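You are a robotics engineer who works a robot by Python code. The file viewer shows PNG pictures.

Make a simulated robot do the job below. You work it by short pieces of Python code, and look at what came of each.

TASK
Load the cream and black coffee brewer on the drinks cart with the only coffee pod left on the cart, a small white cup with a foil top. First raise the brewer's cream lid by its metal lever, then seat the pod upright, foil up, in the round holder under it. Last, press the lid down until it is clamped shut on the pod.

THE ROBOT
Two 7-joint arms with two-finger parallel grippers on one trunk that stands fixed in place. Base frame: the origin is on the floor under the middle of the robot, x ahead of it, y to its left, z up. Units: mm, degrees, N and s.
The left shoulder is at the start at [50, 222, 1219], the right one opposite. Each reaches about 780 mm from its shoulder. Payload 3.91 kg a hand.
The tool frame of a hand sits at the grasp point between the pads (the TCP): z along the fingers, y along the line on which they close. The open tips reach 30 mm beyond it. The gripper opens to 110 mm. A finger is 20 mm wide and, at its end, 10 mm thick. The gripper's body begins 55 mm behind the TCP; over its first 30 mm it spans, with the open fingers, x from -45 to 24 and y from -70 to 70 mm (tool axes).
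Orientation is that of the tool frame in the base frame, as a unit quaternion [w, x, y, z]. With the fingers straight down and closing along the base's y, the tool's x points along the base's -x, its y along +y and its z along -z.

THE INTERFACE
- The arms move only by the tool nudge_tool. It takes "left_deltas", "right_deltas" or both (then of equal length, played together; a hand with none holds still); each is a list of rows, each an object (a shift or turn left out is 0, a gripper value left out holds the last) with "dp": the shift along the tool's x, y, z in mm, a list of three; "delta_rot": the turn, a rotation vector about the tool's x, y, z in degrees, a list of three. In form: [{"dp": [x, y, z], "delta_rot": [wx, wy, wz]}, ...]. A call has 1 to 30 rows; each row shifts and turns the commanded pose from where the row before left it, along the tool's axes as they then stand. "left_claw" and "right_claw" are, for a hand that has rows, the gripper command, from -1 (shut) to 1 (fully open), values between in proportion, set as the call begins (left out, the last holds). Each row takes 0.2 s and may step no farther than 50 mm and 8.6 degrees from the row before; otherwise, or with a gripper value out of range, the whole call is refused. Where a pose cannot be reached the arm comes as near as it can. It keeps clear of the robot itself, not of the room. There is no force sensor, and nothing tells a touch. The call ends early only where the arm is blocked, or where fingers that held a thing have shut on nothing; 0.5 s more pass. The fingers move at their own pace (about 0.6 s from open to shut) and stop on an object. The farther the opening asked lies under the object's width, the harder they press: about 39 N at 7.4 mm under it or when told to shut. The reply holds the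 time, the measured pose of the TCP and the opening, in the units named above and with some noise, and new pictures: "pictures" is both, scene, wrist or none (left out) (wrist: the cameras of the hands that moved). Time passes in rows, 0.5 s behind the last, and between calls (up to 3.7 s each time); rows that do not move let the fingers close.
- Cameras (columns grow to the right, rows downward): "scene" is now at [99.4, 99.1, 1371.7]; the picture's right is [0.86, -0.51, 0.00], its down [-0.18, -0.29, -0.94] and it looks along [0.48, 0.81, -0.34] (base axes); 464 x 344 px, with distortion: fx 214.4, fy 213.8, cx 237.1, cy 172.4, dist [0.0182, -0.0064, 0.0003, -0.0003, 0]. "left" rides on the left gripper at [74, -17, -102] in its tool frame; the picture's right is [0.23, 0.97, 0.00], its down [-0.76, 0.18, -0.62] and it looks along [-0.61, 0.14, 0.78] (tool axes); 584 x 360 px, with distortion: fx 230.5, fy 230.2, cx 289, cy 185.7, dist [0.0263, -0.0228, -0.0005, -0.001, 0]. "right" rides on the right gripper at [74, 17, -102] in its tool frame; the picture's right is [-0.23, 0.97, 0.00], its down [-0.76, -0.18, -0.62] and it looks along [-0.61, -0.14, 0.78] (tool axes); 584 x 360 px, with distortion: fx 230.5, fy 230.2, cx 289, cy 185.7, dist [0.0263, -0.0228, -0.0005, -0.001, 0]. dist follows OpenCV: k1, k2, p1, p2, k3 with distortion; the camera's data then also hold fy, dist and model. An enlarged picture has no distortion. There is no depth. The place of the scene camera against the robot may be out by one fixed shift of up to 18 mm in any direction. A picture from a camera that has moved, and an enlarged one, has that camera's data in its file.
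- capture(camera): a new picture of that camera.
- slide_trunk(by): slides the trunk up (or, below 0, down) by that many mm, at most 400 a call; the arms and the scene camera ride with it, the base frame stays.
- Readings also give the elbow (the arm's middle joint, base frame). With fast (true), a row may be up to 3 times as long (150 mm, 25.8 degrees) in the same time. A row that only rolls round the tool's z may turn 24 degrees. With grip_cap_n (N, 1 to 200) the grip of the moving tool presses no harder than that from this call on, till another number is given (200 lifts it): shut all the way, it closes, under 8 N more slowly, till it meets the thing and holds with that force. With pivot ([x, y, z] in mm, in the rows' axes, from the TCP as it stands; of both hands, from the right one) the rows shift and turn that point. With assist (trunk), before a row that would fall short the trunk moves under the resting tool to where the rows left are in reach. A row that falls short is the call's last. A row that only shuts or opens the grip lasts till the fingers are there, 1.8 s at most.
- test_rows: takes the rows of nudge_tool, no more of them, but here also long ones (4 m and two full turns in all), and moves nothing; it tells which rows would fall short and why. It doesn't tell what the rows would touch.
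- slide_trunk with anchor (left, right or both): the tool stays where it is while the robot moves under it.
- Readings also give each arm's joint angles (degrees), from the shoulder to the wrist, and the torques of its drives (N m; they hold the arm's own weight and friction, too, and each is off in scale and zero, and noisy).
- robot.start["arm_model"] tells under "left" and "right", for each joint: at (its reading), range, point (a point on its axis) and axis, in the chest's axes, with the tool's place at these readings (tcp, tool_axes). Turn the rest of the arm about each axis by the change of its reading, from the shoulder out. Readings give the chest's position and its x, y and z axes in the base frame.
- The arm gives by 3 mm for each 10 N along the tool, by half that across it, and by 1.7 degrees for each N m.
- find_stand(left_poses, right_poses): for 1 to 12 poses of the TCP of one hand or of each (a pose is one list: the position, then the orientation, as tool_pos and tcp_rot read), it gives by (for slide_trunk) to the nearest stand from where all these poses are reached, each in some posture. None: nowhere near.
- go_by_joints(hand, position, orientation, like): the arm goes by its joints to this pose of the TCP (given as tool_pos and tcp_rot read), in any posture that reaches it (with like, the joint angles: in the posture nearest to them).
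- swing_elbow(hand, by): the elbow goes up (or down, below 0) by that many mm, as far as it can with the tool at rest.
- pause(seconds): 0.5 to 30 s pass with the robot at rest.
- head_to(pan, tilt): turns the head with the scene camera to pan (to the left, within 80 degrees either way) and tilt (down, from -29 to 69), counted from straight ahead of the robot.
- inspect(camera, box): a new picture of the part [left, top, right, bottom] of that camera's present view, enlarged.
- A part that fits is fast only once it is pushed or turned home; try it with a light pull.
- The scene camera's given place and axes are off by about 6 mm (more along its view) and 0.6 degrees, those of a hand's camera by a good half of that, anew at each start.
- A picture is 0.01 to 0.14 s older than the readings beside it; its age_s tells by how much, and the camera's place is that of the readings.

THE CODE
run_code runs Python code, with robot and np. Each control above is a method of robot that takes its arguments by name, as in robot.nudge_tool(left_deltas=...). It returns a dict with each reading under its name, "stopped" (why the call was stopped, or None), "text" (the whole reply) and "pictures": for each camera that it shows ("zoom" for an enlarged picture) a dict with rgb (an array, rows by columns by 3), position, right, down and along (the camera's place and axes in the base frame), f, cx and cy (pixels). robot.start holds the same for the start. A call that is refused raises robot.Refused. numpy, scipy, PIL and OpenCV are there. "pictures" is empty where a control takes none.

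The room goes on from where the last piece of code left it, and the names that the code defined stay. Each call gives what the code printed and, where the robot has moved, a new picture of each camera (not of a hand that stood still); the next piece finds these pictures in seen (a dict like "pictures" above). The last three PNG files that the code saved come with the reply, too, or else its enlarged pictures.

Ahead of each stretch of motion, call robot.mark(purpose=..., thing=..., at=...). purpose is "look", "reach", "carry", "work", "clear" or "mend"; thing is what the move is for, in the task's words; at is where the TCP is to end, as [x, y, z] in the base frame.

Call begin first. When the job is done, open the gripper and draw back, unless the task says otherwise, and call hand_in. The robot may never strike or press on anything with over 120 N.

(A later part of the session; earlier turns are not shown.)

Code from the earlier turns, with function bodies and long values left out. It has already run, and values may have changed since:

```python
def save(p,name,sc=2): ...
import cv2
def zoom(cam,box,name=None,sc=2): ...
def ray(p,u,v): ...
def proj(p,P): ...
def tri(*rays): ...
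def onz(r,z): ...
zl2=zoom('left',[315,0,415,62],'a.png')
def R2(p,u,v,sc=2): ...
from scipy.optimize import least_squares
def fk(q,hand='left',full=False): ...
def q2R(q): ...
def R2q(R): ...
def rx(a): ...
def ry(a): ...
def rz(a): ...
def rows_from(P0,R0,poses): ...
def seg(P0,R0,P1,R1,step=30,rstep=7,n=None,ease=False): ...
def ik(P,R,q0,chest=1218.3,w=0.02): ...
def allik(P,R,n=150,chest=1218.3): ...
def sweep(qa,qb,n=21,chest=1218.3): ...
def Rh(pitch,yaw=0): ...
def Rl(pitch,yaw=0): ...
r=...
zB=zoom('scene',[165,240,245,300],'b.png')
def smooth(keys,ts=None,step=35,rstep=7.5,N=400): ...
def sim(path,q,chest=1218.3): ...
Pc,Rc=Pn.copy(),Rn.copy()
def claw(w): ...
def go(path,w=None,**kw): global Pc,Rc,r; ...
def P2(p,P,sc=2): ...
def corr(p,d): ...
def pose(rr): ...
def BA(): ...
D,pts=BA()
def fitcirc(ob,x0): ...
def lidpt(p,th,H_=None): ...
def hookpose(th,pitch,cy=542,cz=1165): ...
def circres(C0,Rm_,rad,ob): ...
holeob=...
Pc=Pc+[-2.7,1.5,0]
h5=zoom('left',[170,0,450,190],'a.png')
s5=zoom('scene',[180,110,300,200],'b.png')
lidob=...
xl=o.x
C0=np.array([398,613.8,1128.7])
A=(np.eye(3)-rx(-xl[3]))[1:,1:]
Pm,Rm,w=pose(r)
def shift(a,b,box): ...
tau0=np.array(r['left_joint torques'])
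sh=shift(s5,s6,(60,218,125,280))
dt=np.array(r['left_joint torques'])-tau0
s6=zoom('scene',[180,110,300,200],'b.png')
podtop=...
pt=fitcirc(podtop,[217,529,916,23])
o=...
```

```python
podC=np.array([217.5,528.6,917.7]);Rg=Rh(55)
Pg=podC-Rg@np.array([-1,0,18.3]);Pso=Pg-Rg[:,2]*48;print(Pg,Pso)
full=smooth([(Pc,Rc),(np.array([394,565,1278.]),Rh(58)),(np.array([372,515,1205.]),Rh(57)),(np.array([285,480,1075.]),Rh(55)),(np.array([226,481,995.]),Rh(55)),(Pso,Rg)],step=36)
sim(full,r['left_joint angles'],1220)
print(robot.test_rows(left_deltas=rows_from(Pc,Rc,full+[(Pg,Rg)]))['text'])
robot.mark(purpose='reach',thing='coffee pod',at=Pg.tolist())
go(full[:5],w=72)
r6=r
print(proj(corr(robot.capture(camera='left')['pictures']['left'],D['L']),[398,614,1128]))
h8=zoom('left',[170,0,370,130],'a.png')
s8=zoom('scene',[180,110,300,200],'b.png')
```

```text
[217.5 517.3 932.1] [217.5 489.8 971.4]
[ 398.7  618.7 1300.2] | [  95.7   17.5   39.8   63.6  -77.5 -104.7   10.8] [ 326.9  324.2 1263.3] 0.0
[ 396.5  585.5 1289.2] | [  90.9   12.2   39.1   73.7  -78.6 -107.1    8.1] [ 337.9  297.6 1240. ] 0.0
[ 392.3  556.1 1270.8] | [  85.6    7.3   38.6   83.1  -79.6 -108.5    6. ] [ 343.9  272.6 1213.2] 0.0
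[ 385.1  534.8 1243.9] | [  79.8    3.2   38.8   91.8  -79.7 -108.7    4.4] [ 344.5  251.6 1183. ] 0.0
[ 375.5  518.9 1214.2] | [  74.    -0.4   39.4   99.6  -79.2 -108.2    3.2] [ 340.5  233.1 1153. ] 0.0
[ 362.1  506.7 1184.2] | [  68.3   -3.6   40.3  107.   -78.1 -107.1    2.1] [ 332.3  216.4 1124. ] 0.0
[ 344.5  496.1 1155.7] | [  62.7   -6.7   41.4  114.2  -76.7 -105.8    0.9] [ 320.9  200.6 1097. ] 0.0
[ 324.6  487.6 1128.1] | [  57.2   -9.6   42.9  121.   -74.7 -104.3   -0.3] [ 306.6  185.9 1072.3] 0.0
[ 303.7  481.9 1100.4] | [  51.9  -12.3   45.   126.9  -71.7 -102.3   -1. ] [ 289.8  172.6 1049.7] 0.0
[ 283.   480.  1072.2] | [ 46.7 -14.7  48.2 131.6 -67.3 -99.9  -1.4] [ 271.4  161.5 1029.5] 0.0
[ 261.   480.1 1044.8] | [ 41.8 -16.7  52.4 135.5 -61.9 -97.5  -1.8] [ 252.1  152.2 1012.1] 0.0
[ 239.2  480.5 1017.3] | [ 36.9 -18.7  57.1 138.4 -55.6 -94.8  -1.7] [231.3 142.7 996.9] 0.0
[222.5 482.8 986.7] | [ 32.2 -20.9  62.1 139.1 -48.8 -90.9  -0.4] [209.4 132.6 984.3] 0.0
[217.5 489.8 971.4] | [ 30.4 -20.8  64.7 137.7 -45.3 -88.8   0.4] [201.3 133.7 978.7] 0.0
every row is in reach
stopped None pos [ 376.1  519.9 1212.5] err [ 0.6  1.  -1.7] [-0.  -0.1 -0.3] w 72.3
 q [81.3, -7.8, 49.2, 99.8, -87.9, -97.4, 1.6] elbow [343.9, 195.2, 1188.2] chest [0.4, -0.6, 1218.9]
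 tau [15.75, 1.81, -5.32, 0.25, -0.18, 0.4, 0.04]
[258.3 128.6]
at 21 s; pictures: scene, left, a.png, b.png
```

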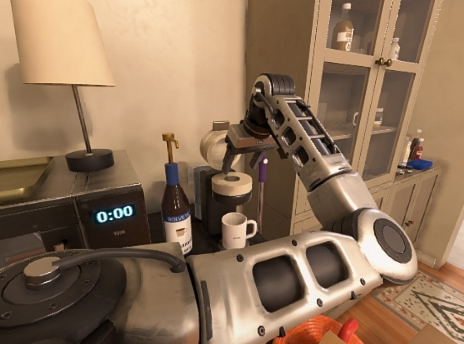

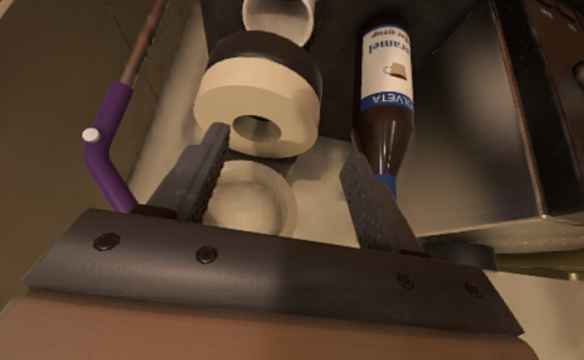

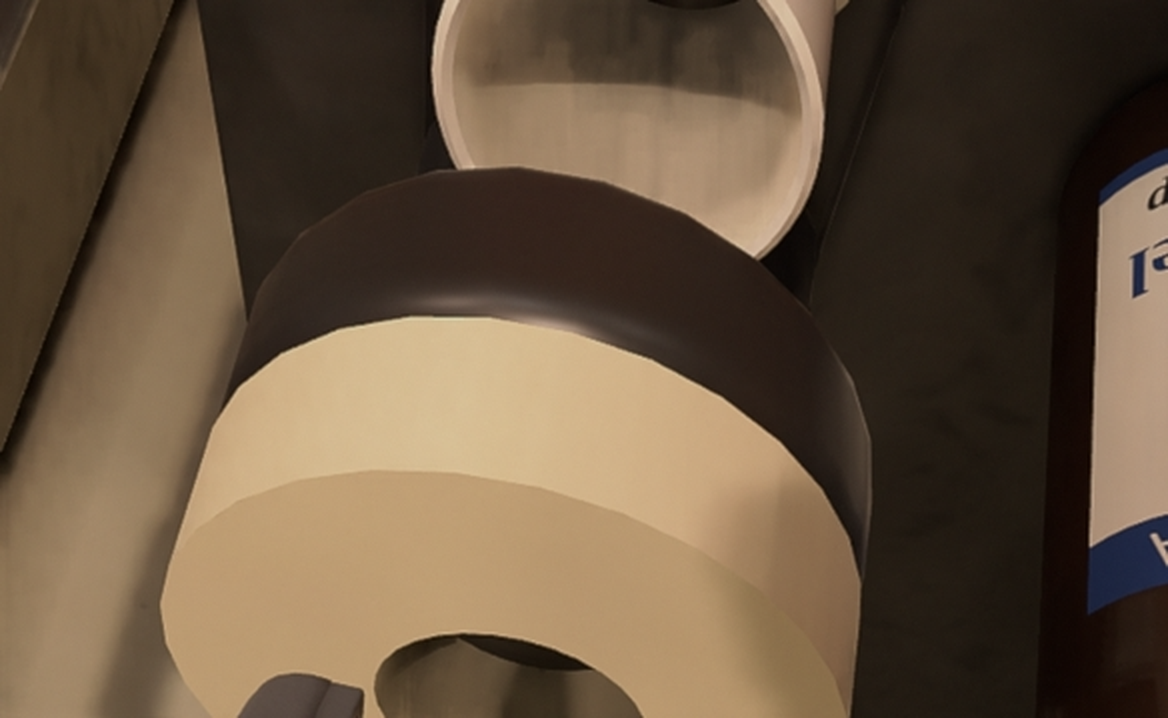

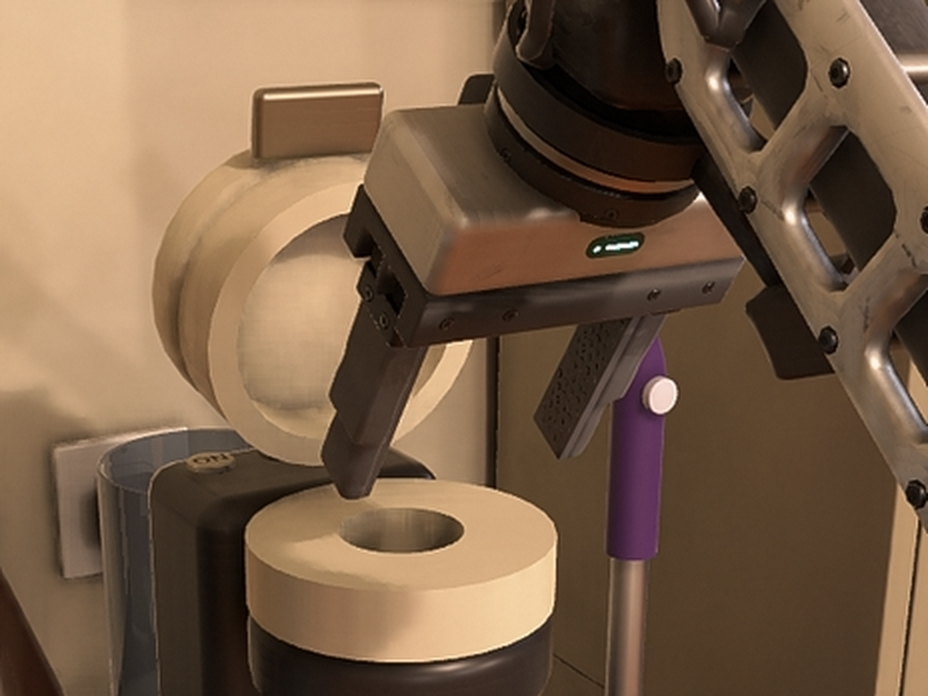

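```python
h9=zoom('left',[205,95,305,160],'a.png')
```

```text
at 21 s; pictures: a.png
```

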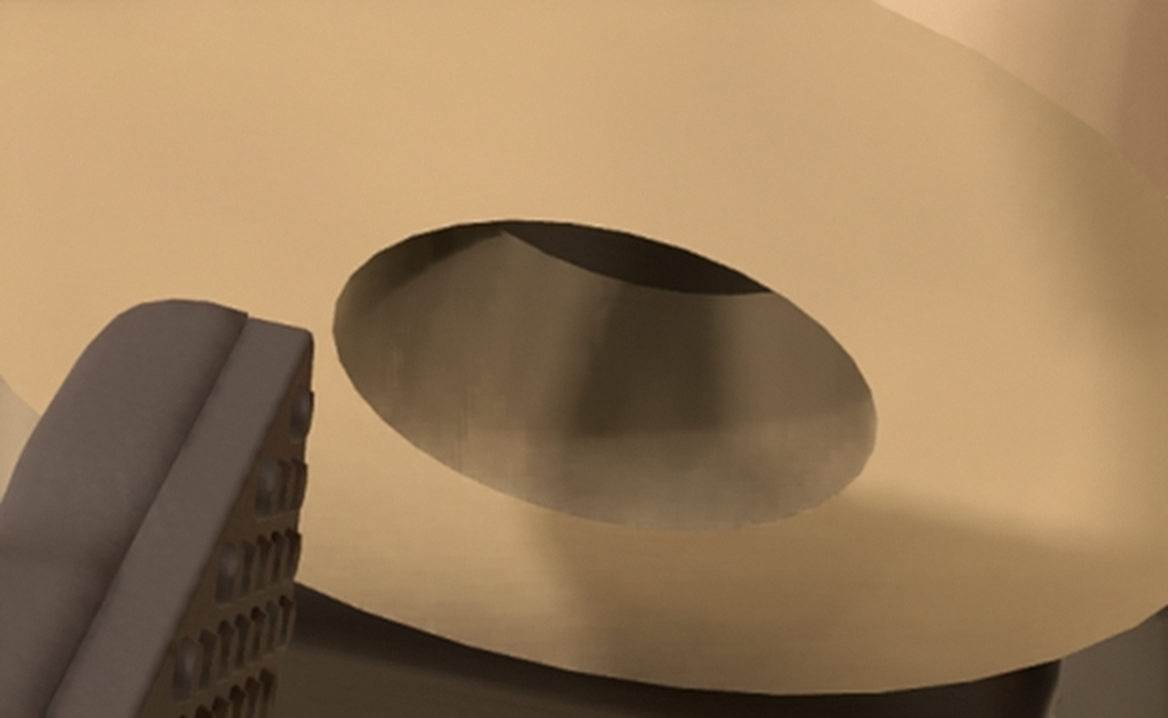

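```python
hob2=[('L',h9,[(333,330),(352,275),(420,234),(510,220),(600,226),(700,254),(780,294),(850,362),(877,425),(850,485),(780,519),(690,530),(600,520),(500,490),(410,440),(352,382)])]
hl=fitcirc(holeob+hob2,[399,615,1130,25]);print('hole',hl)
print('hole, hand only',fitcirc(holeob[:1]+hob2,[399,615,1130,25]))
o=least_squares(lambda x:circres(np.array([x[0],x[1],hl[0][2]]),np.eye(3),x[2],hob2),[398,614.,25]);print('this view',o.x);hx=o.x
o=least_squares(lambda x:circres(np.array([hx[0],hx[1],x[0]]),np.eye(3),hx[2],[('L',h9,[(506,232),(560,261),(620,281),(700,294),(765,293)])]),[1100.]);print('floor',o.x,o.fun)
go(full[5:])
r7=r
h10=zoom('left',[200,70,380,190],'a.png')
s10=zoom('scene',[160,230,260,305],'b.png')
```

```text
hole (array([ 398.8,  617.2, 1127.9,   25.4]), np.float64(1.4))
hole, hand only (array([ 398.8,  617.8, 1127.9,   25.6]), np.float64(1.03))
this view [398.9 617.8  25.6]
floor [1099.2] [-0.1  0.  -0.  -0.   0. ]
stopped None pos [217.7 490.8 969.7] err [ 0.2  1.  -1.7] [0.1 0.  0. ] w 72.3
 q [29.6, -20.4, 64.3, 137.4, -44.8, -89.1, 1.1] elbow [198.6, 133.8, 974.9] chest [0.3, -0.5, 1218.9]
 tau [8.45, 1.61, -3.38, 3.14, -0.16, 0.47, 0.01]
at 23 s; pictures: scene, left, a.png, b.png
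```

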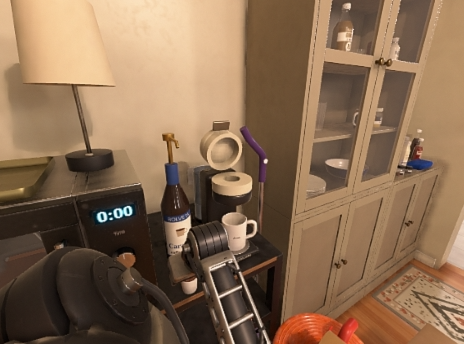

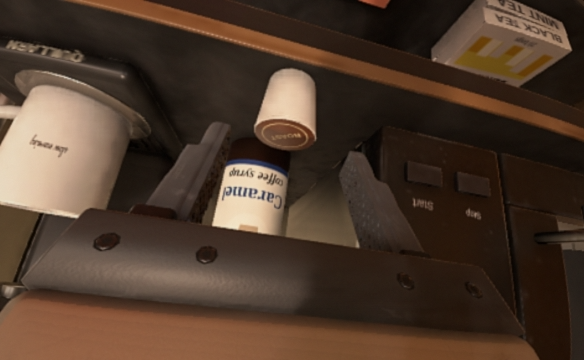

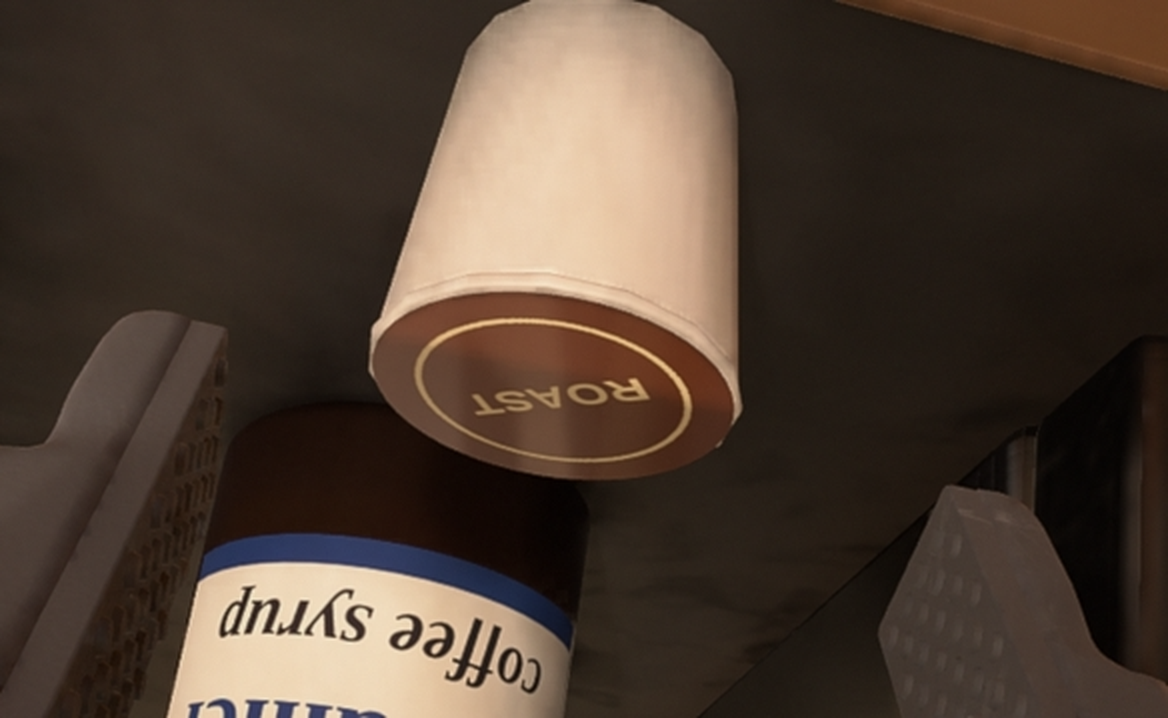

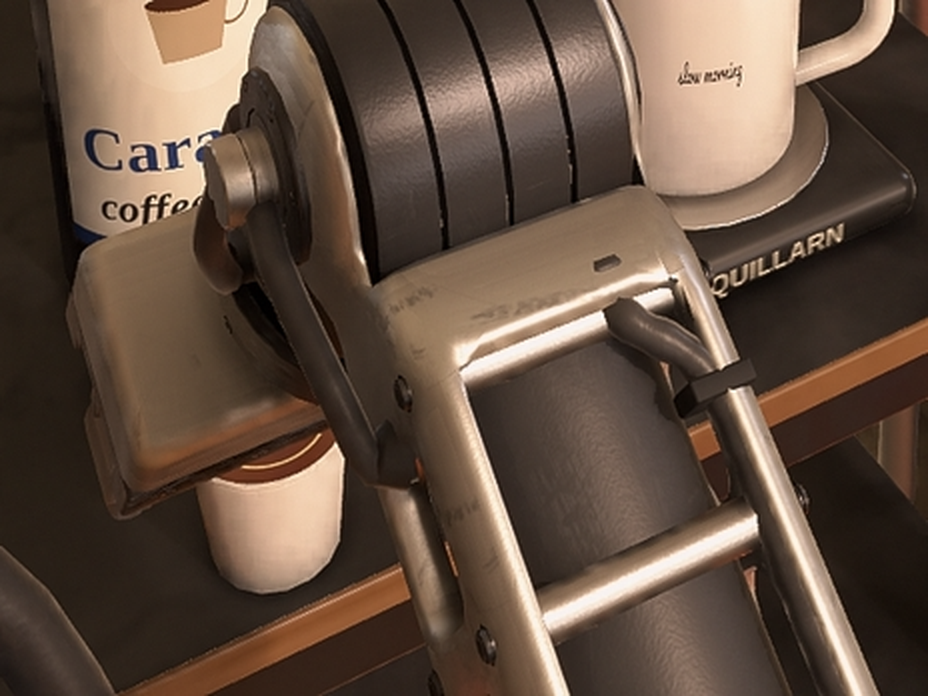

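```python
pob=[('L',h10,[(372,362),(392,322),(450,299),(520,291),(600,303),(670,331),(720,373),(735,412),(715,449),(670,472),(600,479),(520,470),(450,444),(395,405)])]
print('all',fitcirc(podtop+pob,[217,529,916,23]))
print('hand',fitcirc(podtop[:1]+pob,[217,529,916,23]))
ring=[('L',h10,[(416,367),(450,331),(520,320),(600,332),(660,362),(689,405),(660,446),(590,460),(510,448),(445,415)]),('L',zl2,[(482,375),(510,295),(590,255),(650,293),(658,345),(620,428),(545,464),(497,435)])]
print('ring',fitcirc(ring,[217,529,916,17]))
Pm,Rm,w=pose(r)
for t in ([9.7,w/2+1.6,29],[-9.7,w/2+1.6,29],[9.7,-w/2-1.6,29]): print(P2(corr(h10,D['L']),Pm+Rm@t))
print('cam in tool',Rm.T@(h10['position']-Pm))
h11=zoom('left',[220,55,360,160],'a.png')
```

```text
all (array([217.4, 525.8, 924.5,  22.5]), np.float64(3.57))
hand (array([218.3, 526.2, 925.8,  22.3]), np.float64(0.76))
ring (array([218.4, 526.2, 925.7,  16.6]), np.float64(0.7))
[936.3 477.4]
[870.7 622.8]
[213.2 322.8]
cam in tool [  73.7  -16.6 -102.7]
at 23 s; pictures: a.png
```

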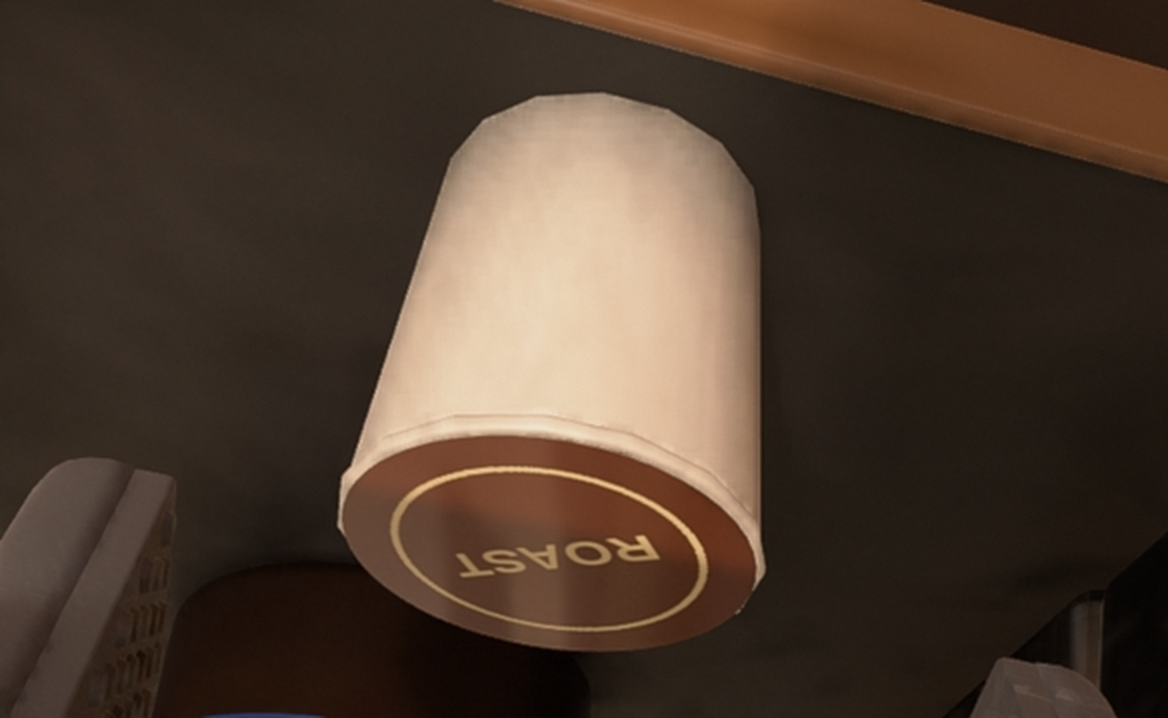

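```python
o=least_squares(lambda x:circres(np.array([218.3,526.2,x[0]]),np.eye(3),x[1],[('L',h11,[(450,160),(482,121),(535,98),(603,93),(668,110),(722,144),(753,188)])]),[880.,18]);print('pod bottom',o.x,o.fun)
podC=np.array([218.3,526.2,925.8])
Pg=podC-Rg@np.array([-1,0,19.])
Pgc=Pg-[0.2,1,-1.7];print(Pg)
robot.mark(purpose='reach',thing='coffee pod',at=Pg.tolist())
go(seg(Pc,Rc,Pgc,Rg,n=4,ease=True),w=64)
Pm,Rm,w=pose(r)
print('pod top in tool',Rm.T@(podC-Pm))
if np.linalg.norm(Pm-Pg)<3:
    go([(Pc,Rc)],w=0,grip_cap_n=12)
r8=r
h12=zoom('left',[200,80,380,210],'a.png')
```

```text
pod bottom [881.9  18.5] [ 0.2  0.2  0.1  0.1 -0.  -0.2 -0.4]
[218.3 514.5 940.8]
stopped None pos [219.9 513.7 939.9] err [ 1.8  0.2 -2.6] [0.1 0.  0. ] w 64.1
 q [29.4, -18.7, 69.6, 131.2, -40.5, -83.4, 1.9] elbow [199.2, 144.9, 972.0] chest [0.2, 0.4, 1219.6]
 tau [8.18, 2.46, -3.67, 3.55, -0.14, 0.47, -0.01]
pod top in tool [-2.1  1.6 18.7]
stopped None pos [220.  513.6 940. ] err [ 1.9  0.1 -2.5] [0.1 0.  0. ] w 44.3
 q [29.4, -18.7, 69.5, 131.3, -40.5, -83.4, 1.9] elbow [197.8, 141.7, 974.9] chest [0.1, 0.4, 1219.6]
 tau [7.69, 3.16, -3.32, 3.37, -0.03, 0.53, 0.02]
at 26 s; pictures: scene, left, a.png
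```

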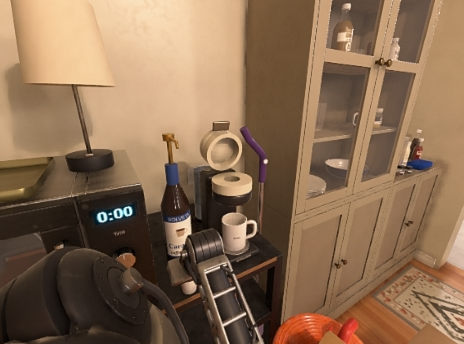

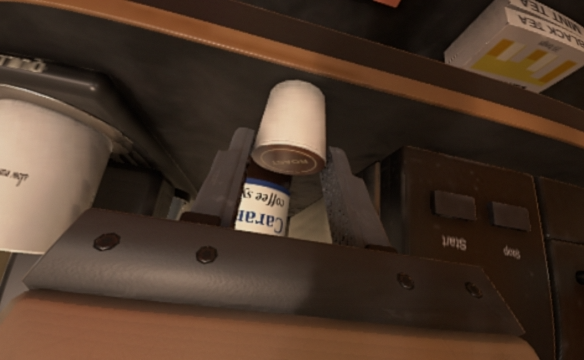

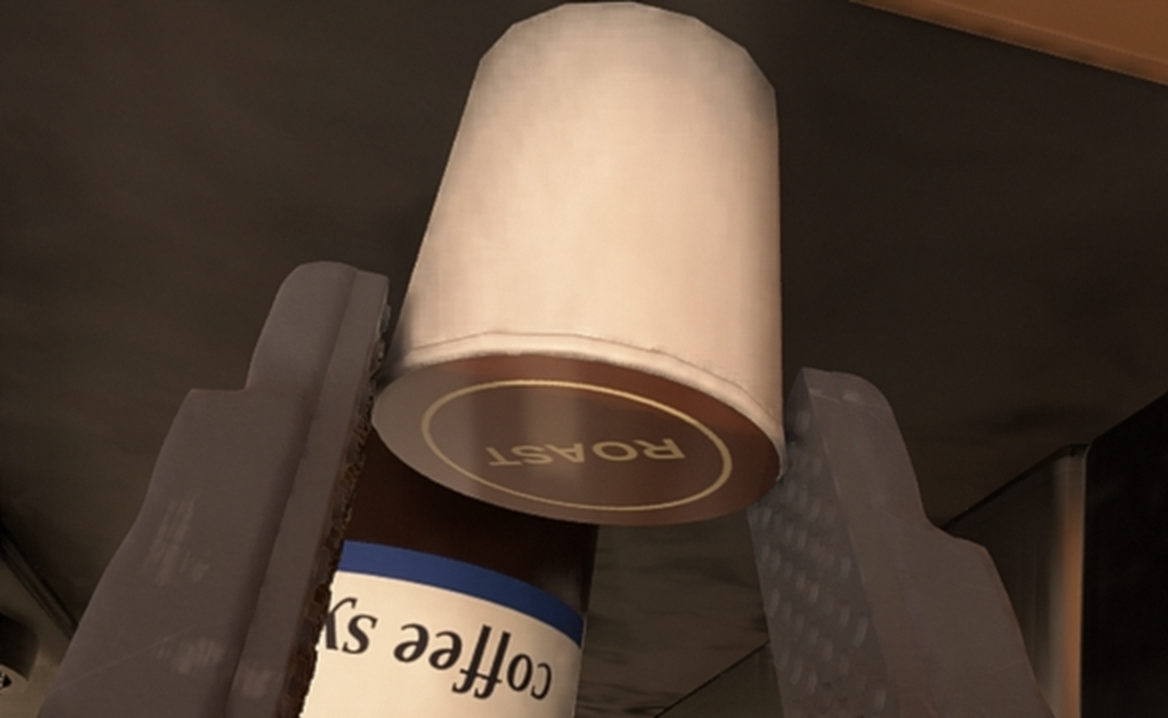

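```python
def podfit(p,rr,ringuv,botuv,x0):
    Pm,Rm,w=pose(rr)
    def f(x):
        Rp=rx(x[3])@ry(x[4])
        return np.concatenate([circres(x[:3],Rp,16.6,[('L',p,ringuv)]),circres(x[:3]+Rp@[0,0,-43.9],Rp,18.5,[('L',p,botuv)])])
    o=least_squares(f,np.array(list(x0)+[0,0.]));print('pod',o.x,'res',np.abs(o.fun).max().round(2),'in tool',Rm.T@(o.x[:3]-Pm));return o.x
podfit(h12,r8,[(426,426),(460,393),(540,383),(620,394),(690,424),(729,467),(700,497),(630,508),(540,498),(460,466)],[(481,61),(520,22),(570,4),(635,3),(700,18),(746,51),(775,92)],podC)
hole=np.array([398.8,616.5,1128.])
Pab=np.array([398.5,604,1204.])
path=smooth([(Pc,Rc),(np.array([221,511,995.]),Rg),(np.array([278,502,1125.]),Rg),(np.array([345,530,1208.]),Rg),(np.array([386,582,1214.]),Rg),(Pab,Rg)],step=30)
sim(path,r['left_joint angles'],1220)
t=robot.test_rows(left_deltas=rows_from(Pc,Rc,path+[(Pab-[0,0,46],Rg)]))['text'];print(t)
if 'every row' in t:
    robot.mark(purpose='carry',thing='coffee pod to the round holder',at=[398.8,604.5,1158])
    go(path)
    r9=r
    h13=zoom('left',[185,35,395,190],'a.png')
    s13=zoom('scene',[195,140,275,200],'b.png')
```

```text
pod [218.9 525.4 925.   -0.5   0.3] res 0.29 in tool [-1.   1.1 19. ]
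[218.4 512.9 956.9] | [ 30.8 -17.5  68.5 133.1 -42.1 -86.4   0.1] [204.5 150.4 975.1] 0.0
[220.2 511.5 985.6] | [ 33.9 -15.2  65.7 135.2 -45.8 -91.2  -2.7] [219.5 161.7 982.1] 0.0
[ 224.2  509.7 1014.1] | [ 37.3 -12.8  62.3 136.5 -50.3 -95.7  -5.4] [235.7 173.9 991.6] 0.0
[ 232.9  507.4 1041.5] | [ 41.1 -10.5  58.2 136.4 -55.6 -99.3  -7.2] [ 252.3  184.7 1004. ] 0.0
[ 245.   505.1 1067.6] | [  45.    -8.6   53.9  135.   -60.8 -102.3   -8.2] [ 268.1  193.9 1018.5] 0.0
[ 258.8  503.2 1092.8] | [  48.9   -6.9   49.7  132.6  -65.6 -104.7   -8.6] [ 282.6  201.9 1034.4] 0.0
[ 273.6  502.1 1117.6] | [  52.9   -5.3   46.   129.5  -69.7 -106.7   -8.5] [ 296.   209.2 1051.7] 0.0
[ 288.3  503.2 1142.3] | [  57.1   -3.6   43.   125.5  -73.  -108.3   -8.1] [ 308.1  217.4 1070.6] 0.0
[ 303.4  507.8 1166.4] | [  61.4   -1.6   40.7  120.6  -75.2 -109.4   -7.3] [ 318.8  226.9 1090.7] 0.0
[ 319.9  515.3 1188.8] | [  65.5    0.3   39.1  114.7  -76.5 -109.9   -5.6] [ 327.3  236.6 1111. ] 0.0
[ 339.8  526.7 1206. ] | [  69.2    2.2   38.5  107.9  -76.5 -109.5   -2.7] [ 333.2  246.3 1129.5] 0.0
[ 360.7  545.4 1211.3] | [  71.7    4.4   39.4  100.6  -74.8 -107.6    1.2] [ 335.7  257.6 1141.7] 0.0
[ 377.4  568.8 1213.6] | [  73.9    7.2   40.7   93.3  -73.  -105.1    4.5] [ 336.3  272.6 1153.4] 0.0
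[ 392.5  592.8 1210.8] | [  75.6   10.1   42.2   86.2  -71.1 -102.2    7.8] [ 335.2  287.8 1162.3] 0.0
[ 398.5  604.  1204. ] | [  75.7   11.3   43.2   83.4  -70.1 -100.6    9.4] [ 333.7  294.2 1162.7] 0.0
every row is in reach
stopped None pos [ 399.   603.6 1202.6] err [ 0.5 -0.4 -1.4] [ 0.1 -0.   0.1] w 44.3
 q [82.1, 5.6, 52.5, 83.0, -79.9, -91.7, 7.3] elbow [342.3, 267.6, 1190.3] chest [0.1, 0.3, 1219.2]
 tau [15.39, 1.92, -5.25, 1.29, 0.0, 0.69, -0.01]
at 30 s; pictures: scene, left, a.png, b.png
```

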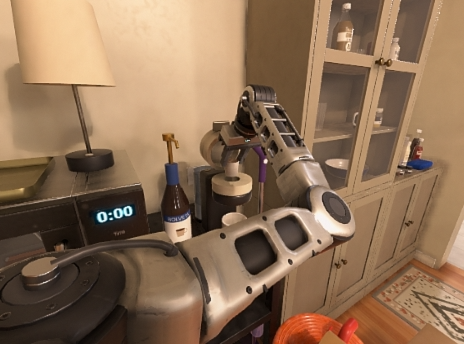

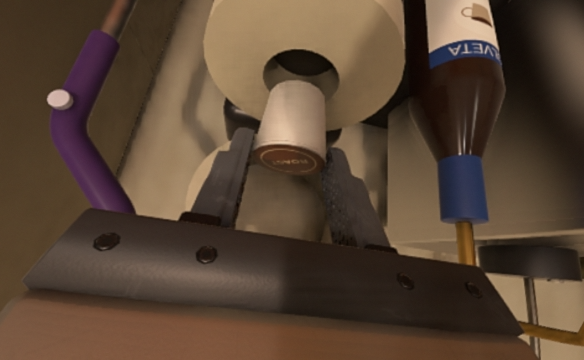

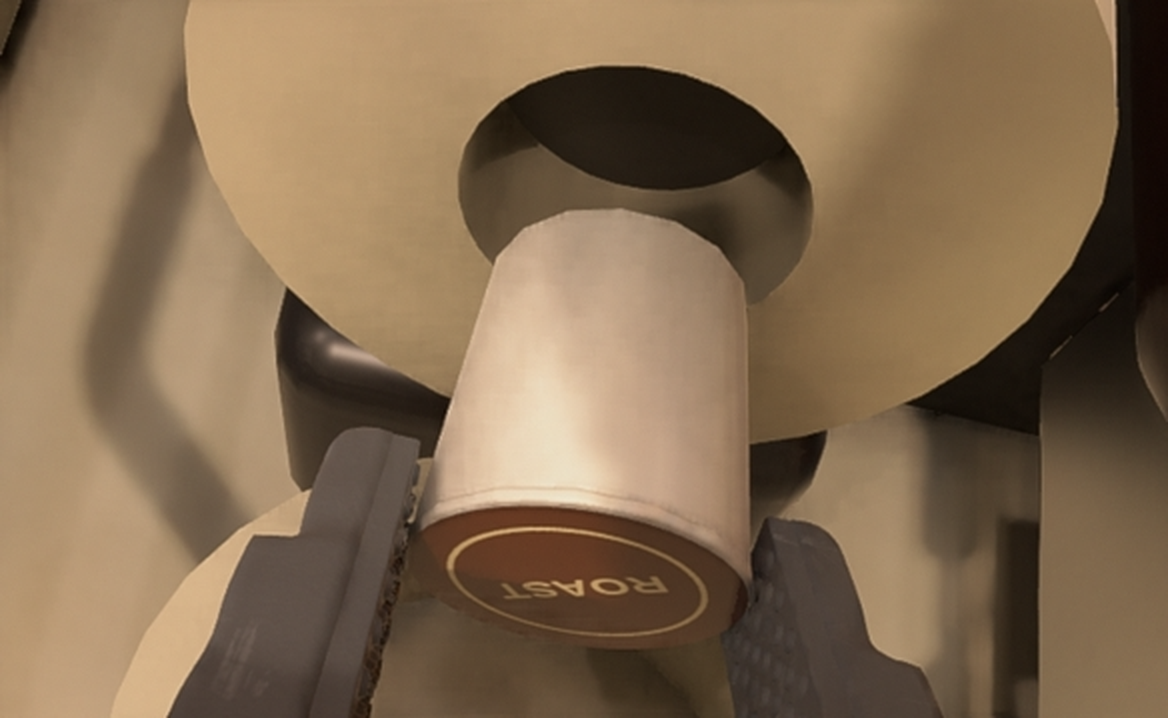

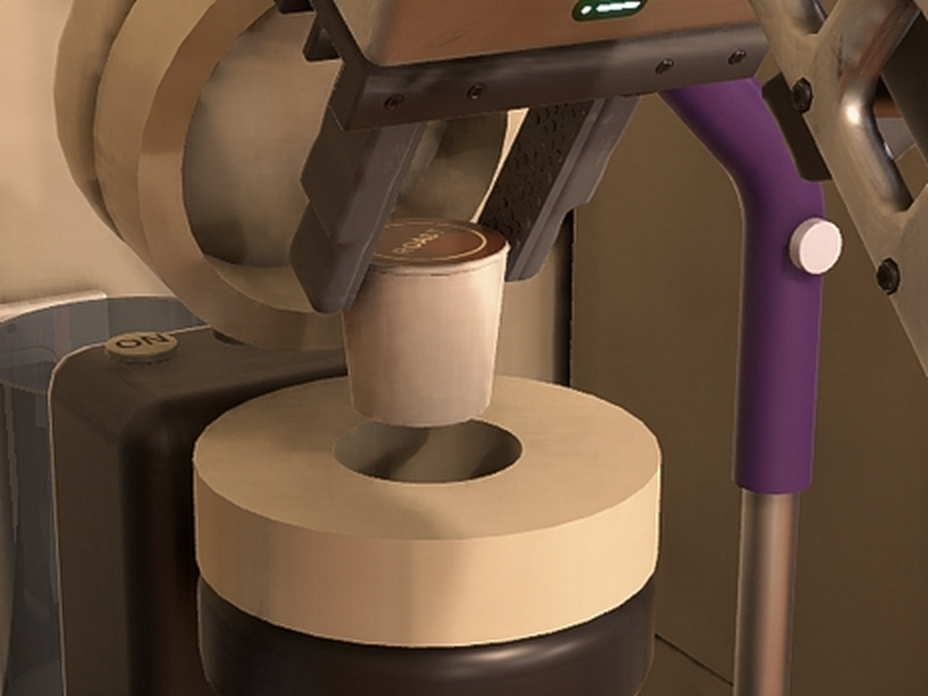

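```python
px=podfit(h13,r9,[(449,567),(478,538),(545,528),(615,537),(675,564),(705,598),(682,623),(620,635),(545,626),(478,600)],[(496,260),(525,228),(568,210),(622,208),(678,222),(717,248),(744,281)],[399,615,1187])
hob3=[('L',h13,[(458,190),(470,138),(510,97),(560,74),(620,65),(680,73),(740,99),(785,140),(813,205),(803,258),(765,299),(485,255)])]
sob3=[('S',s13,[(332,450),(350,472),(390,482),(430,484),(480,477),(512,464),(522,448),(505,429),(345,432)])]
print('hand views',fitcirc(holeob[:1]+hob2+hob3,[399,615,1130,25]))
print('this + scene',fitcirc(sob3+hob3,[399,615,1130,25]))
o=least_squares(lambda x:circres(x,np.eye(3),25.4,hob3),[398,614.,1128]);print('this view',o.x);hx=o.x
o=least_squares(lambda x:circres(np.array([hx[0],hx[1],x[0]]),np.eye(3),25.4,[('L',h13,[(540,142),(590,175),(660,190),(720,182),(770,158)])]),[1100.]);print('floor',o.x,o.fun)
o=least_squares(lambda x:circres(np.array([x[0],x[1],hx[2]]),np.eye(3),25.2,sob3),[398,614.]);print('scene hole',o.x)
o=least_squares(lambda x:circres(np.array([x[0],x[1],px[2]-43.9]),np.eye(3),18.5,[('S',s13,[(353,405),(375,420),(420,427),(460,422),(485,410)])]),[398,614.]);print('scene pod',o.x)
```

```text
pod [ 399.1  616.7 1186.7   -0.2    0.4] res 0.19 in tool [-1.6 -0.1 20.5]
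hand views (array([ 398.6,  616.4, 1128.4,   25.7]), np.float64(1.19))
this + scene (array([ 398.6,  615.9, 1128. ,   25.5]), np.float64(0.73))
this view [ 398.8  614.4 1129.8]
floor [1101.] [-0.1  0.1 -0.  -0.   0.1]
scene hole [396.3 611.4]
scene pod [395.7 612.8]
at 30 s; pictures: none, as the robot has not moved
```

```python
P0=Pc.copy()
path=[(P0+[0,-1.5*min(1,d/10),-d],Rg) for d in (5,13,22,30,36,40,42)]
go(path)
r10=r
h14=zoom('left',[185,70,395,210],'a.png')
s14=zoom('scene',[195,140,275,200],'b.png')
```

```text
stopped None pos [ 399.4  602.3 1163.6] err [ 0.9 -0.2  1.6] [ 0.3 -0.1  0.1] w 44.3
 q [76.8, 3.5, 55.1, 86.9, -77.1, -88.9, 7.8] elbow [340.4, 253.3, 1162.7] chest [0.0, 0.2, 1219.3]
 tau [13.94, 1.25, -4.35, 1.39, 0.06, 0.14, 0.08]
at 31 s; pictures: scene, left, a.png, b.png
```

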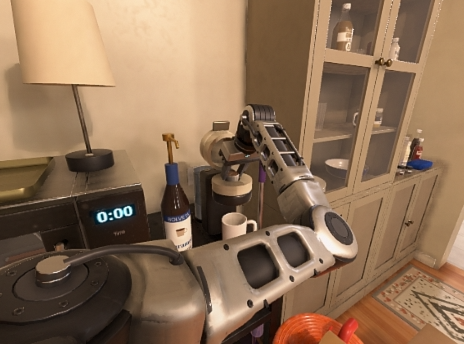

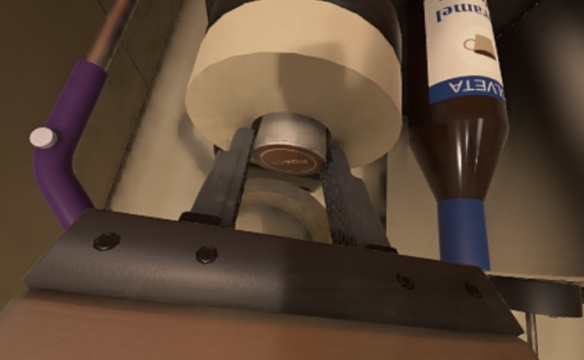

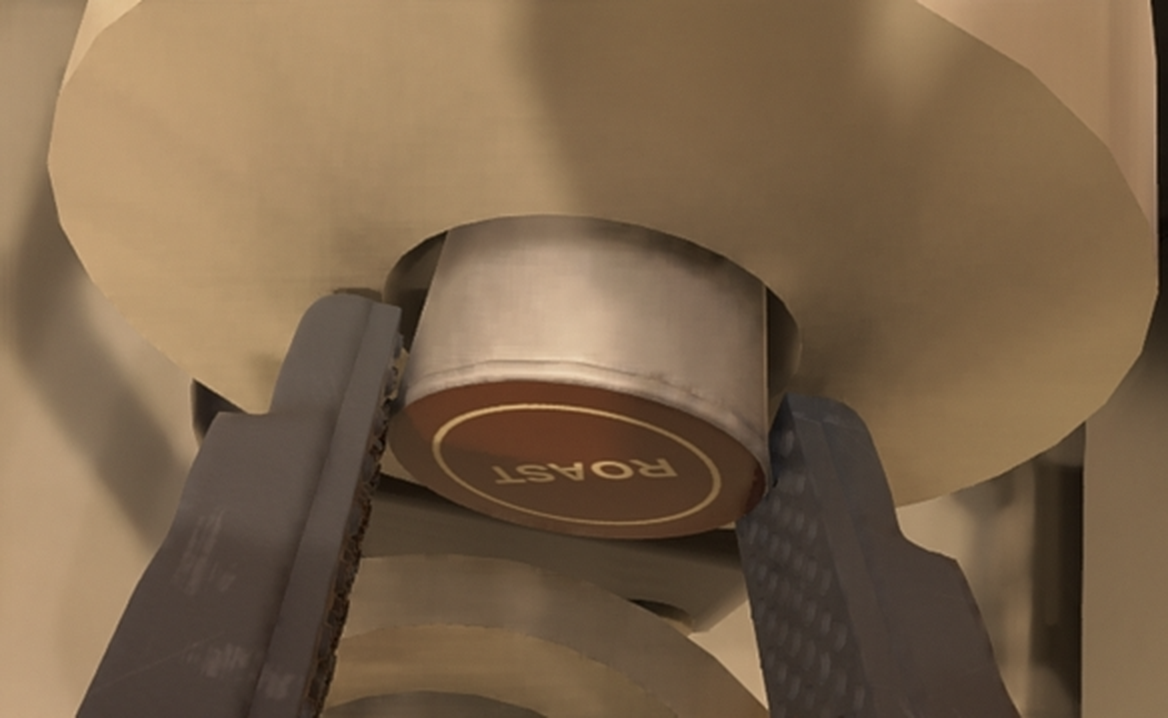

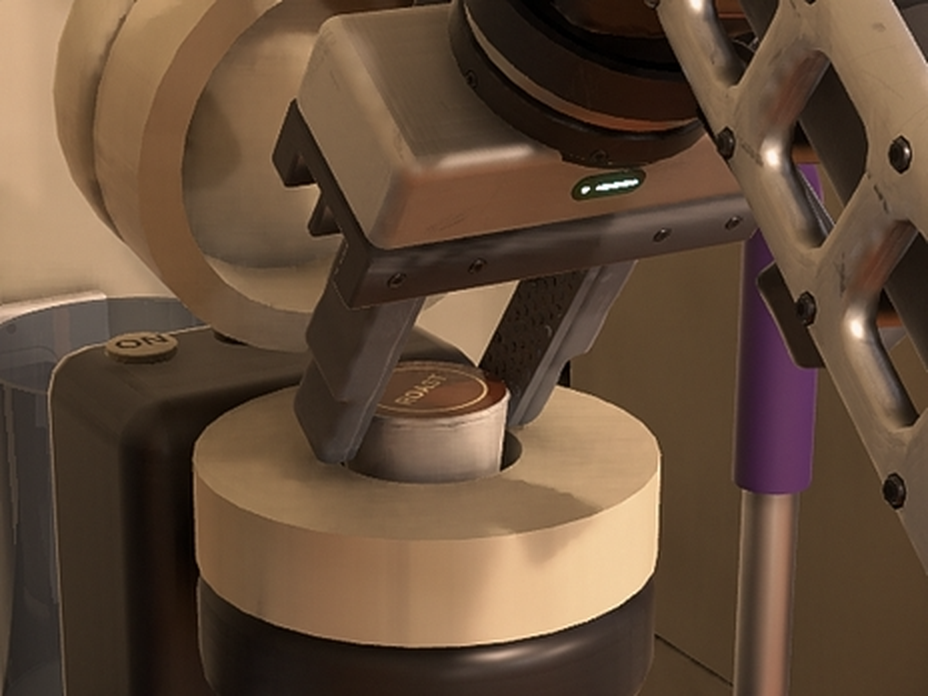

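```python
go([(Pc+[0,0,-2],Rg)])
s15=zoom('scene',[195,140,275,200],'c.png')
robot.mark(purpose='clear',thing='coffee pod',at=[399,575,1215])
go([(Pc,Rg)],w=72)
r11=r
h16=zoom('left',[185,70,395,210],'a.png')
s16=zoom('scene',[195,140,275,200],'b.png')
```

```text
stopped None pos [ 399.2  602.2 1163.5] err [ 0.7 -0.3  3.5] [ 0.4 -0.2  0. ] w 44.3
 q [76.7, 3.4, 55.1, 87.1, -77.0, -88.8, 7.8] elbow [338.9, 255.5, 1164.5] chest [-0.1, 0.0, 1219.3]
 tau [12.55, 0.89, -3.28, 1.02, -0.04, -0.35, 0.04]
stopped None pos [ 399.7  602.1 1160.2] err [ 1.2 -0.4  0.2] [-0.  -0.1 -0.1] w 71.9
 q [76.6, 3.4, 55.2, 86.9, -77.1, -88.9, 7.8] elbow [338.9, 255.5, 1164.5] chest [0.0, 0.2, 1219.2]
 tau [15.13, 3.36, -4.72, 1.39, -0.38, 0.31, 0.04]
at 32 s; pictures: scene, left, c.png, a.png, b.png
```

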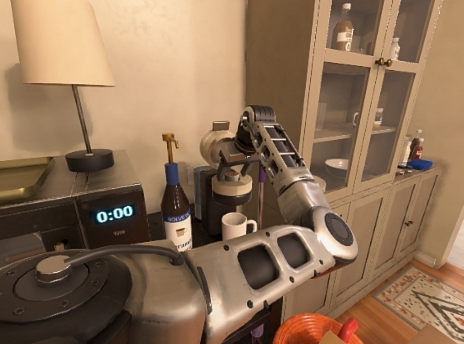

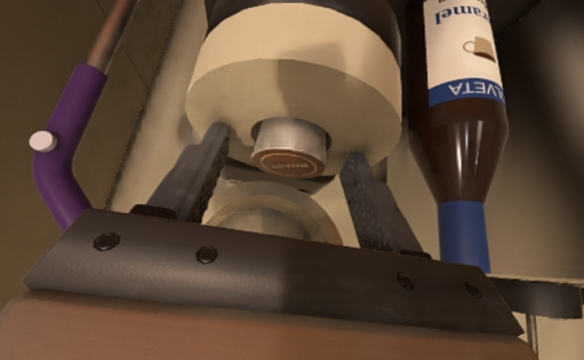

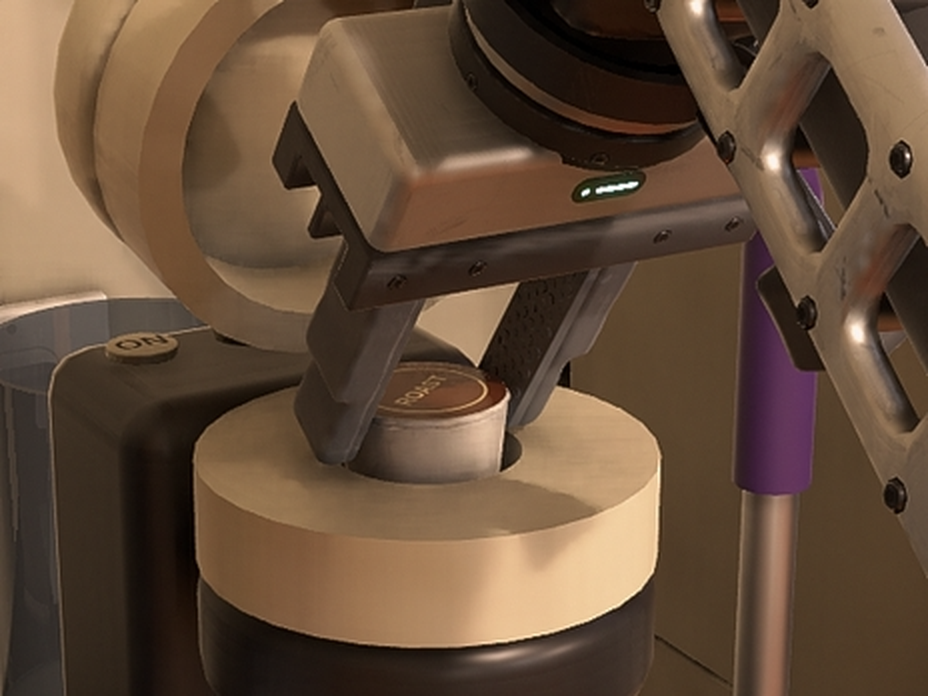

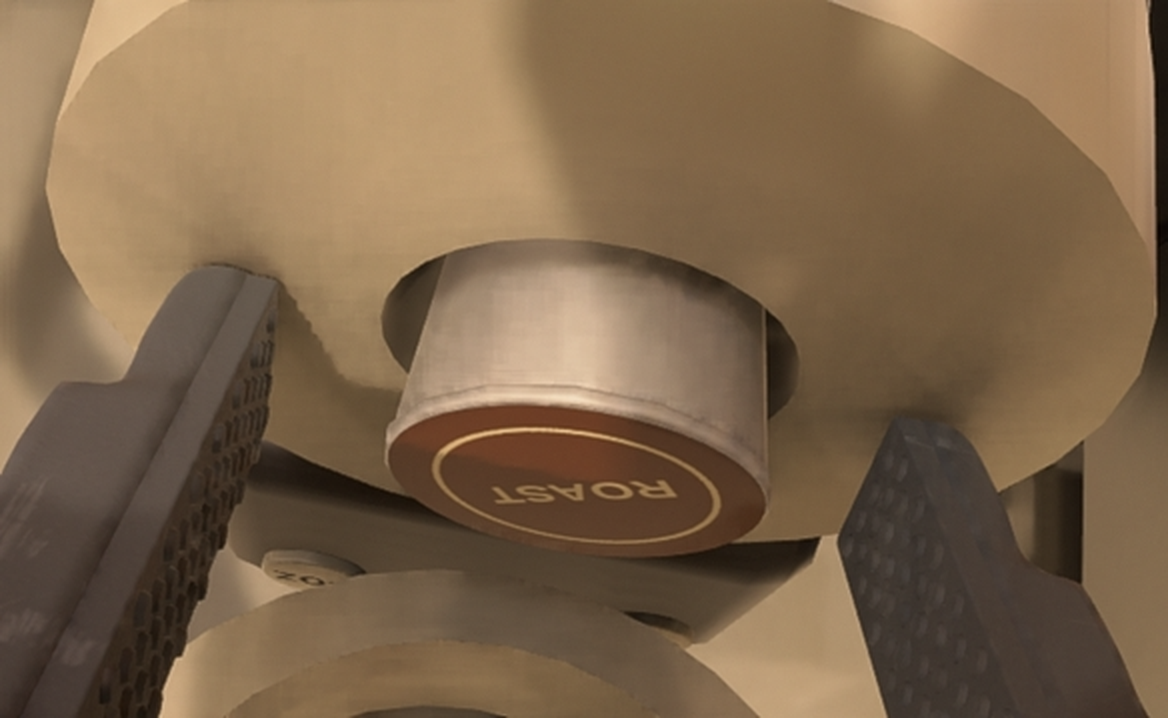

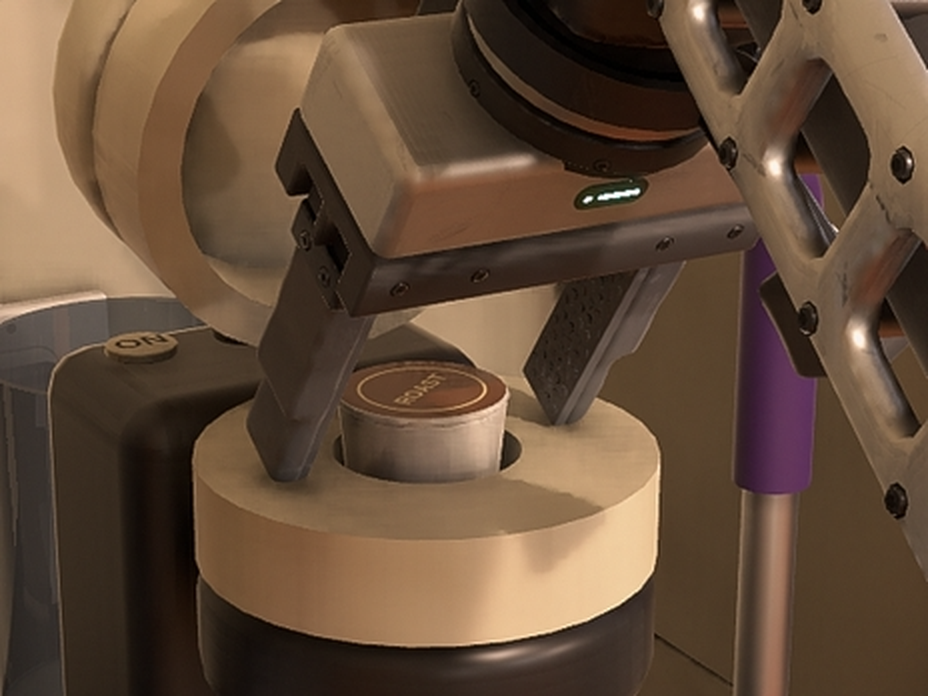

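```python
def closepose(th,p,cy=540,gap=0):
    R=Rh(p); cz=1173+gap+max(0,(cy-529.5)*np.tan(np.radians(th-p)))
    return lidpt([398.5,cy,cz],th)-R@np.array([10,0,29.]),R
Pe,Re=closepose(80,55,cy=541,gap=5);print(Pe)
full=smooth([(Pc,Rc),(np.array([398.5,599,1205.]),Rg),(np.array([398.5,602,1275.]),Rh(53)),(np.array([398.5,630,1322.]),Rh(52)),(np.array([398.5,668,1334.]),Rh(52)),(np.array([398.5,686,1329.]),Rh(53)),(Pe,Re)],step=22)
sim(full,r['left_joint angles'],1220)
print([ (P+R@[10,0,29])[1:] for P,R in full])
arc=[closepose(t,30+25*t/80) for t in range(80,-1,-8)]
t=robot.test_rows(left_deltas=rows_from(Pc,Rc,full+arc))['text'];print(t)
if 'every row' in t:
    robot.mark(purpose='clear',thing='coffee pod',at=full[2][0].tolist())
    go(full[:3])
    h17=zoom('left',[185,20,395,160],'c.png')
    robot.mark(purpose='reach',thing='metal lever of the brewer lid',at=Pe.tolist())
    go(full[3:],w=16,grip_cap_n=200)
    r12=r
    h18=zoom('left',[170,10,450,200],'a.png')
    s18=zoom('scene',[190,100,270,160],'b.png')
```

```text
[ 398.5  688.  1312.4]
[ 398.5  601.3 1170.2] | [ 77.7   3.6  54.5  86.7 -77.8 -89.7   7.5] [ 341.6  257.4 1168.2] 0.0
[ 398.5  599.4 1190.8] | [ 80.2   4.3  52.9  85.3 -79.4 -91.4   7.1] [ 343.3  260.4 1181.5] 0.0
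[ 398.5  599.  1211.4] | [ 82.7   5.1  51.4  83.6 -80.7 -92.8   6.9] [ 344.3  264.2 1195.1] 0.0
[ 398.5  599.5 1232. ] | [ 85.2   5.9  49.8  81.7 -82.  -93.8   6.9] [ 344.5  268.3 1208.3] 0.0
[ 398.5  600.4 1252.7] | [ 87.7   6.8  48.2  79.4 -83.1 -94.7   7. ] [ 344.   272.5 1221.7] 0.0
[ 398.5  601.8 1273.2] | [ 90.3   7.8  46.7  76.9 -84.2 -95.4   7.2] [ 342.8  277.2 1235.5] 0.0
[ 398.5  607.2 1293. ] | [ 93.3   9.4  45.5  73.2 -84.9 -95.9   7.8] [ 339.9  285.2 1250.9] 0.0
[ 398.5  618.  1310.6] | [ 96.6  11.9  44.6  68.2 -85.3 -95.9   8.8] [ 334.8  297.2 1267.2] 0.0
[ 398.5  633.4 1324. ] | [ 99.8  14.9  44.1  62.3 -85.4 -95.2  10.3] [ 327.5  312.  1282.4] 0.0
[ 398.5  652.6 1331.7] | [102.7  18.4  44.   55.9 -85.1 -94.   12.3] [ 318.   329.2 1295.3] 0.0
[ 398.5  673.  1333.6] | [105.6  22.3  44.1  48.7 -84.8 -92.7  14.7] [ 306.3  347.9 1306.5] 0.0
[ 398.5  687.4 1322.7] | [106.8  25.3  45.1  43.6 -84.3 -92.2  16.5] [ 297.5  362.5 1309.7] 0.0
[ 398.5  688.  1312.4] | [105.7  25.4  46.1  44.6 -83.9 -92.4  16.2] [ 299.1  362.8 1304.6] 0.0
[array([ 609.7, 1140.7]), array([ 607.8, 1161.3]), array([ 607.5, 1181.9]), array([ 608.2, 1202.6]), array([ 609.5, 1223.4]), array([ 611.3, 1244.1]), array([ 616.9, 1263.9]), array([ 627.9, 1281.5]), array([ 643.4, 1295. ]), array([ 662.6, 1302.7]), array([ 682.9, 1304.6]), array([ 696.4, 1293.3]), array([ 696.4, 1282.9])]
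every row is in reach
stopped None pos [ 397.3  599.5 1211.2] err [-1.2  0.5 -0.2] [-0.1 -0.1 -0.1] w 72.0
 q [82.7, 5.4, 51.2, 83.4, -80.5, -93.2, 6.8] elbow [343.4, 265.2, 1196.0] chest [0.1, 0.4, 1219.2]
 tau [15.19, 0.72, -5.29, 1.31, -0.06, 0.57, -0.02]
stopped None pos [ 398.4  688.9 1312.6] err [-0.1  0.9  0.2] [-0.1 -0.3 -0.2] w 15.7
 q [105.4, 26.0, 44.6, 44.3, -82.0, -93.0, 16.3] elbow [297.1, 365.6, 1301.7] chest [0.0, 0.4, 1219.2]
 tau [14.07, -2.78, -3.55, 1.2, -0.14, 0.63, 0.05]
at 36 s; pictures: scene, left, c.png, a.png, b.png
```

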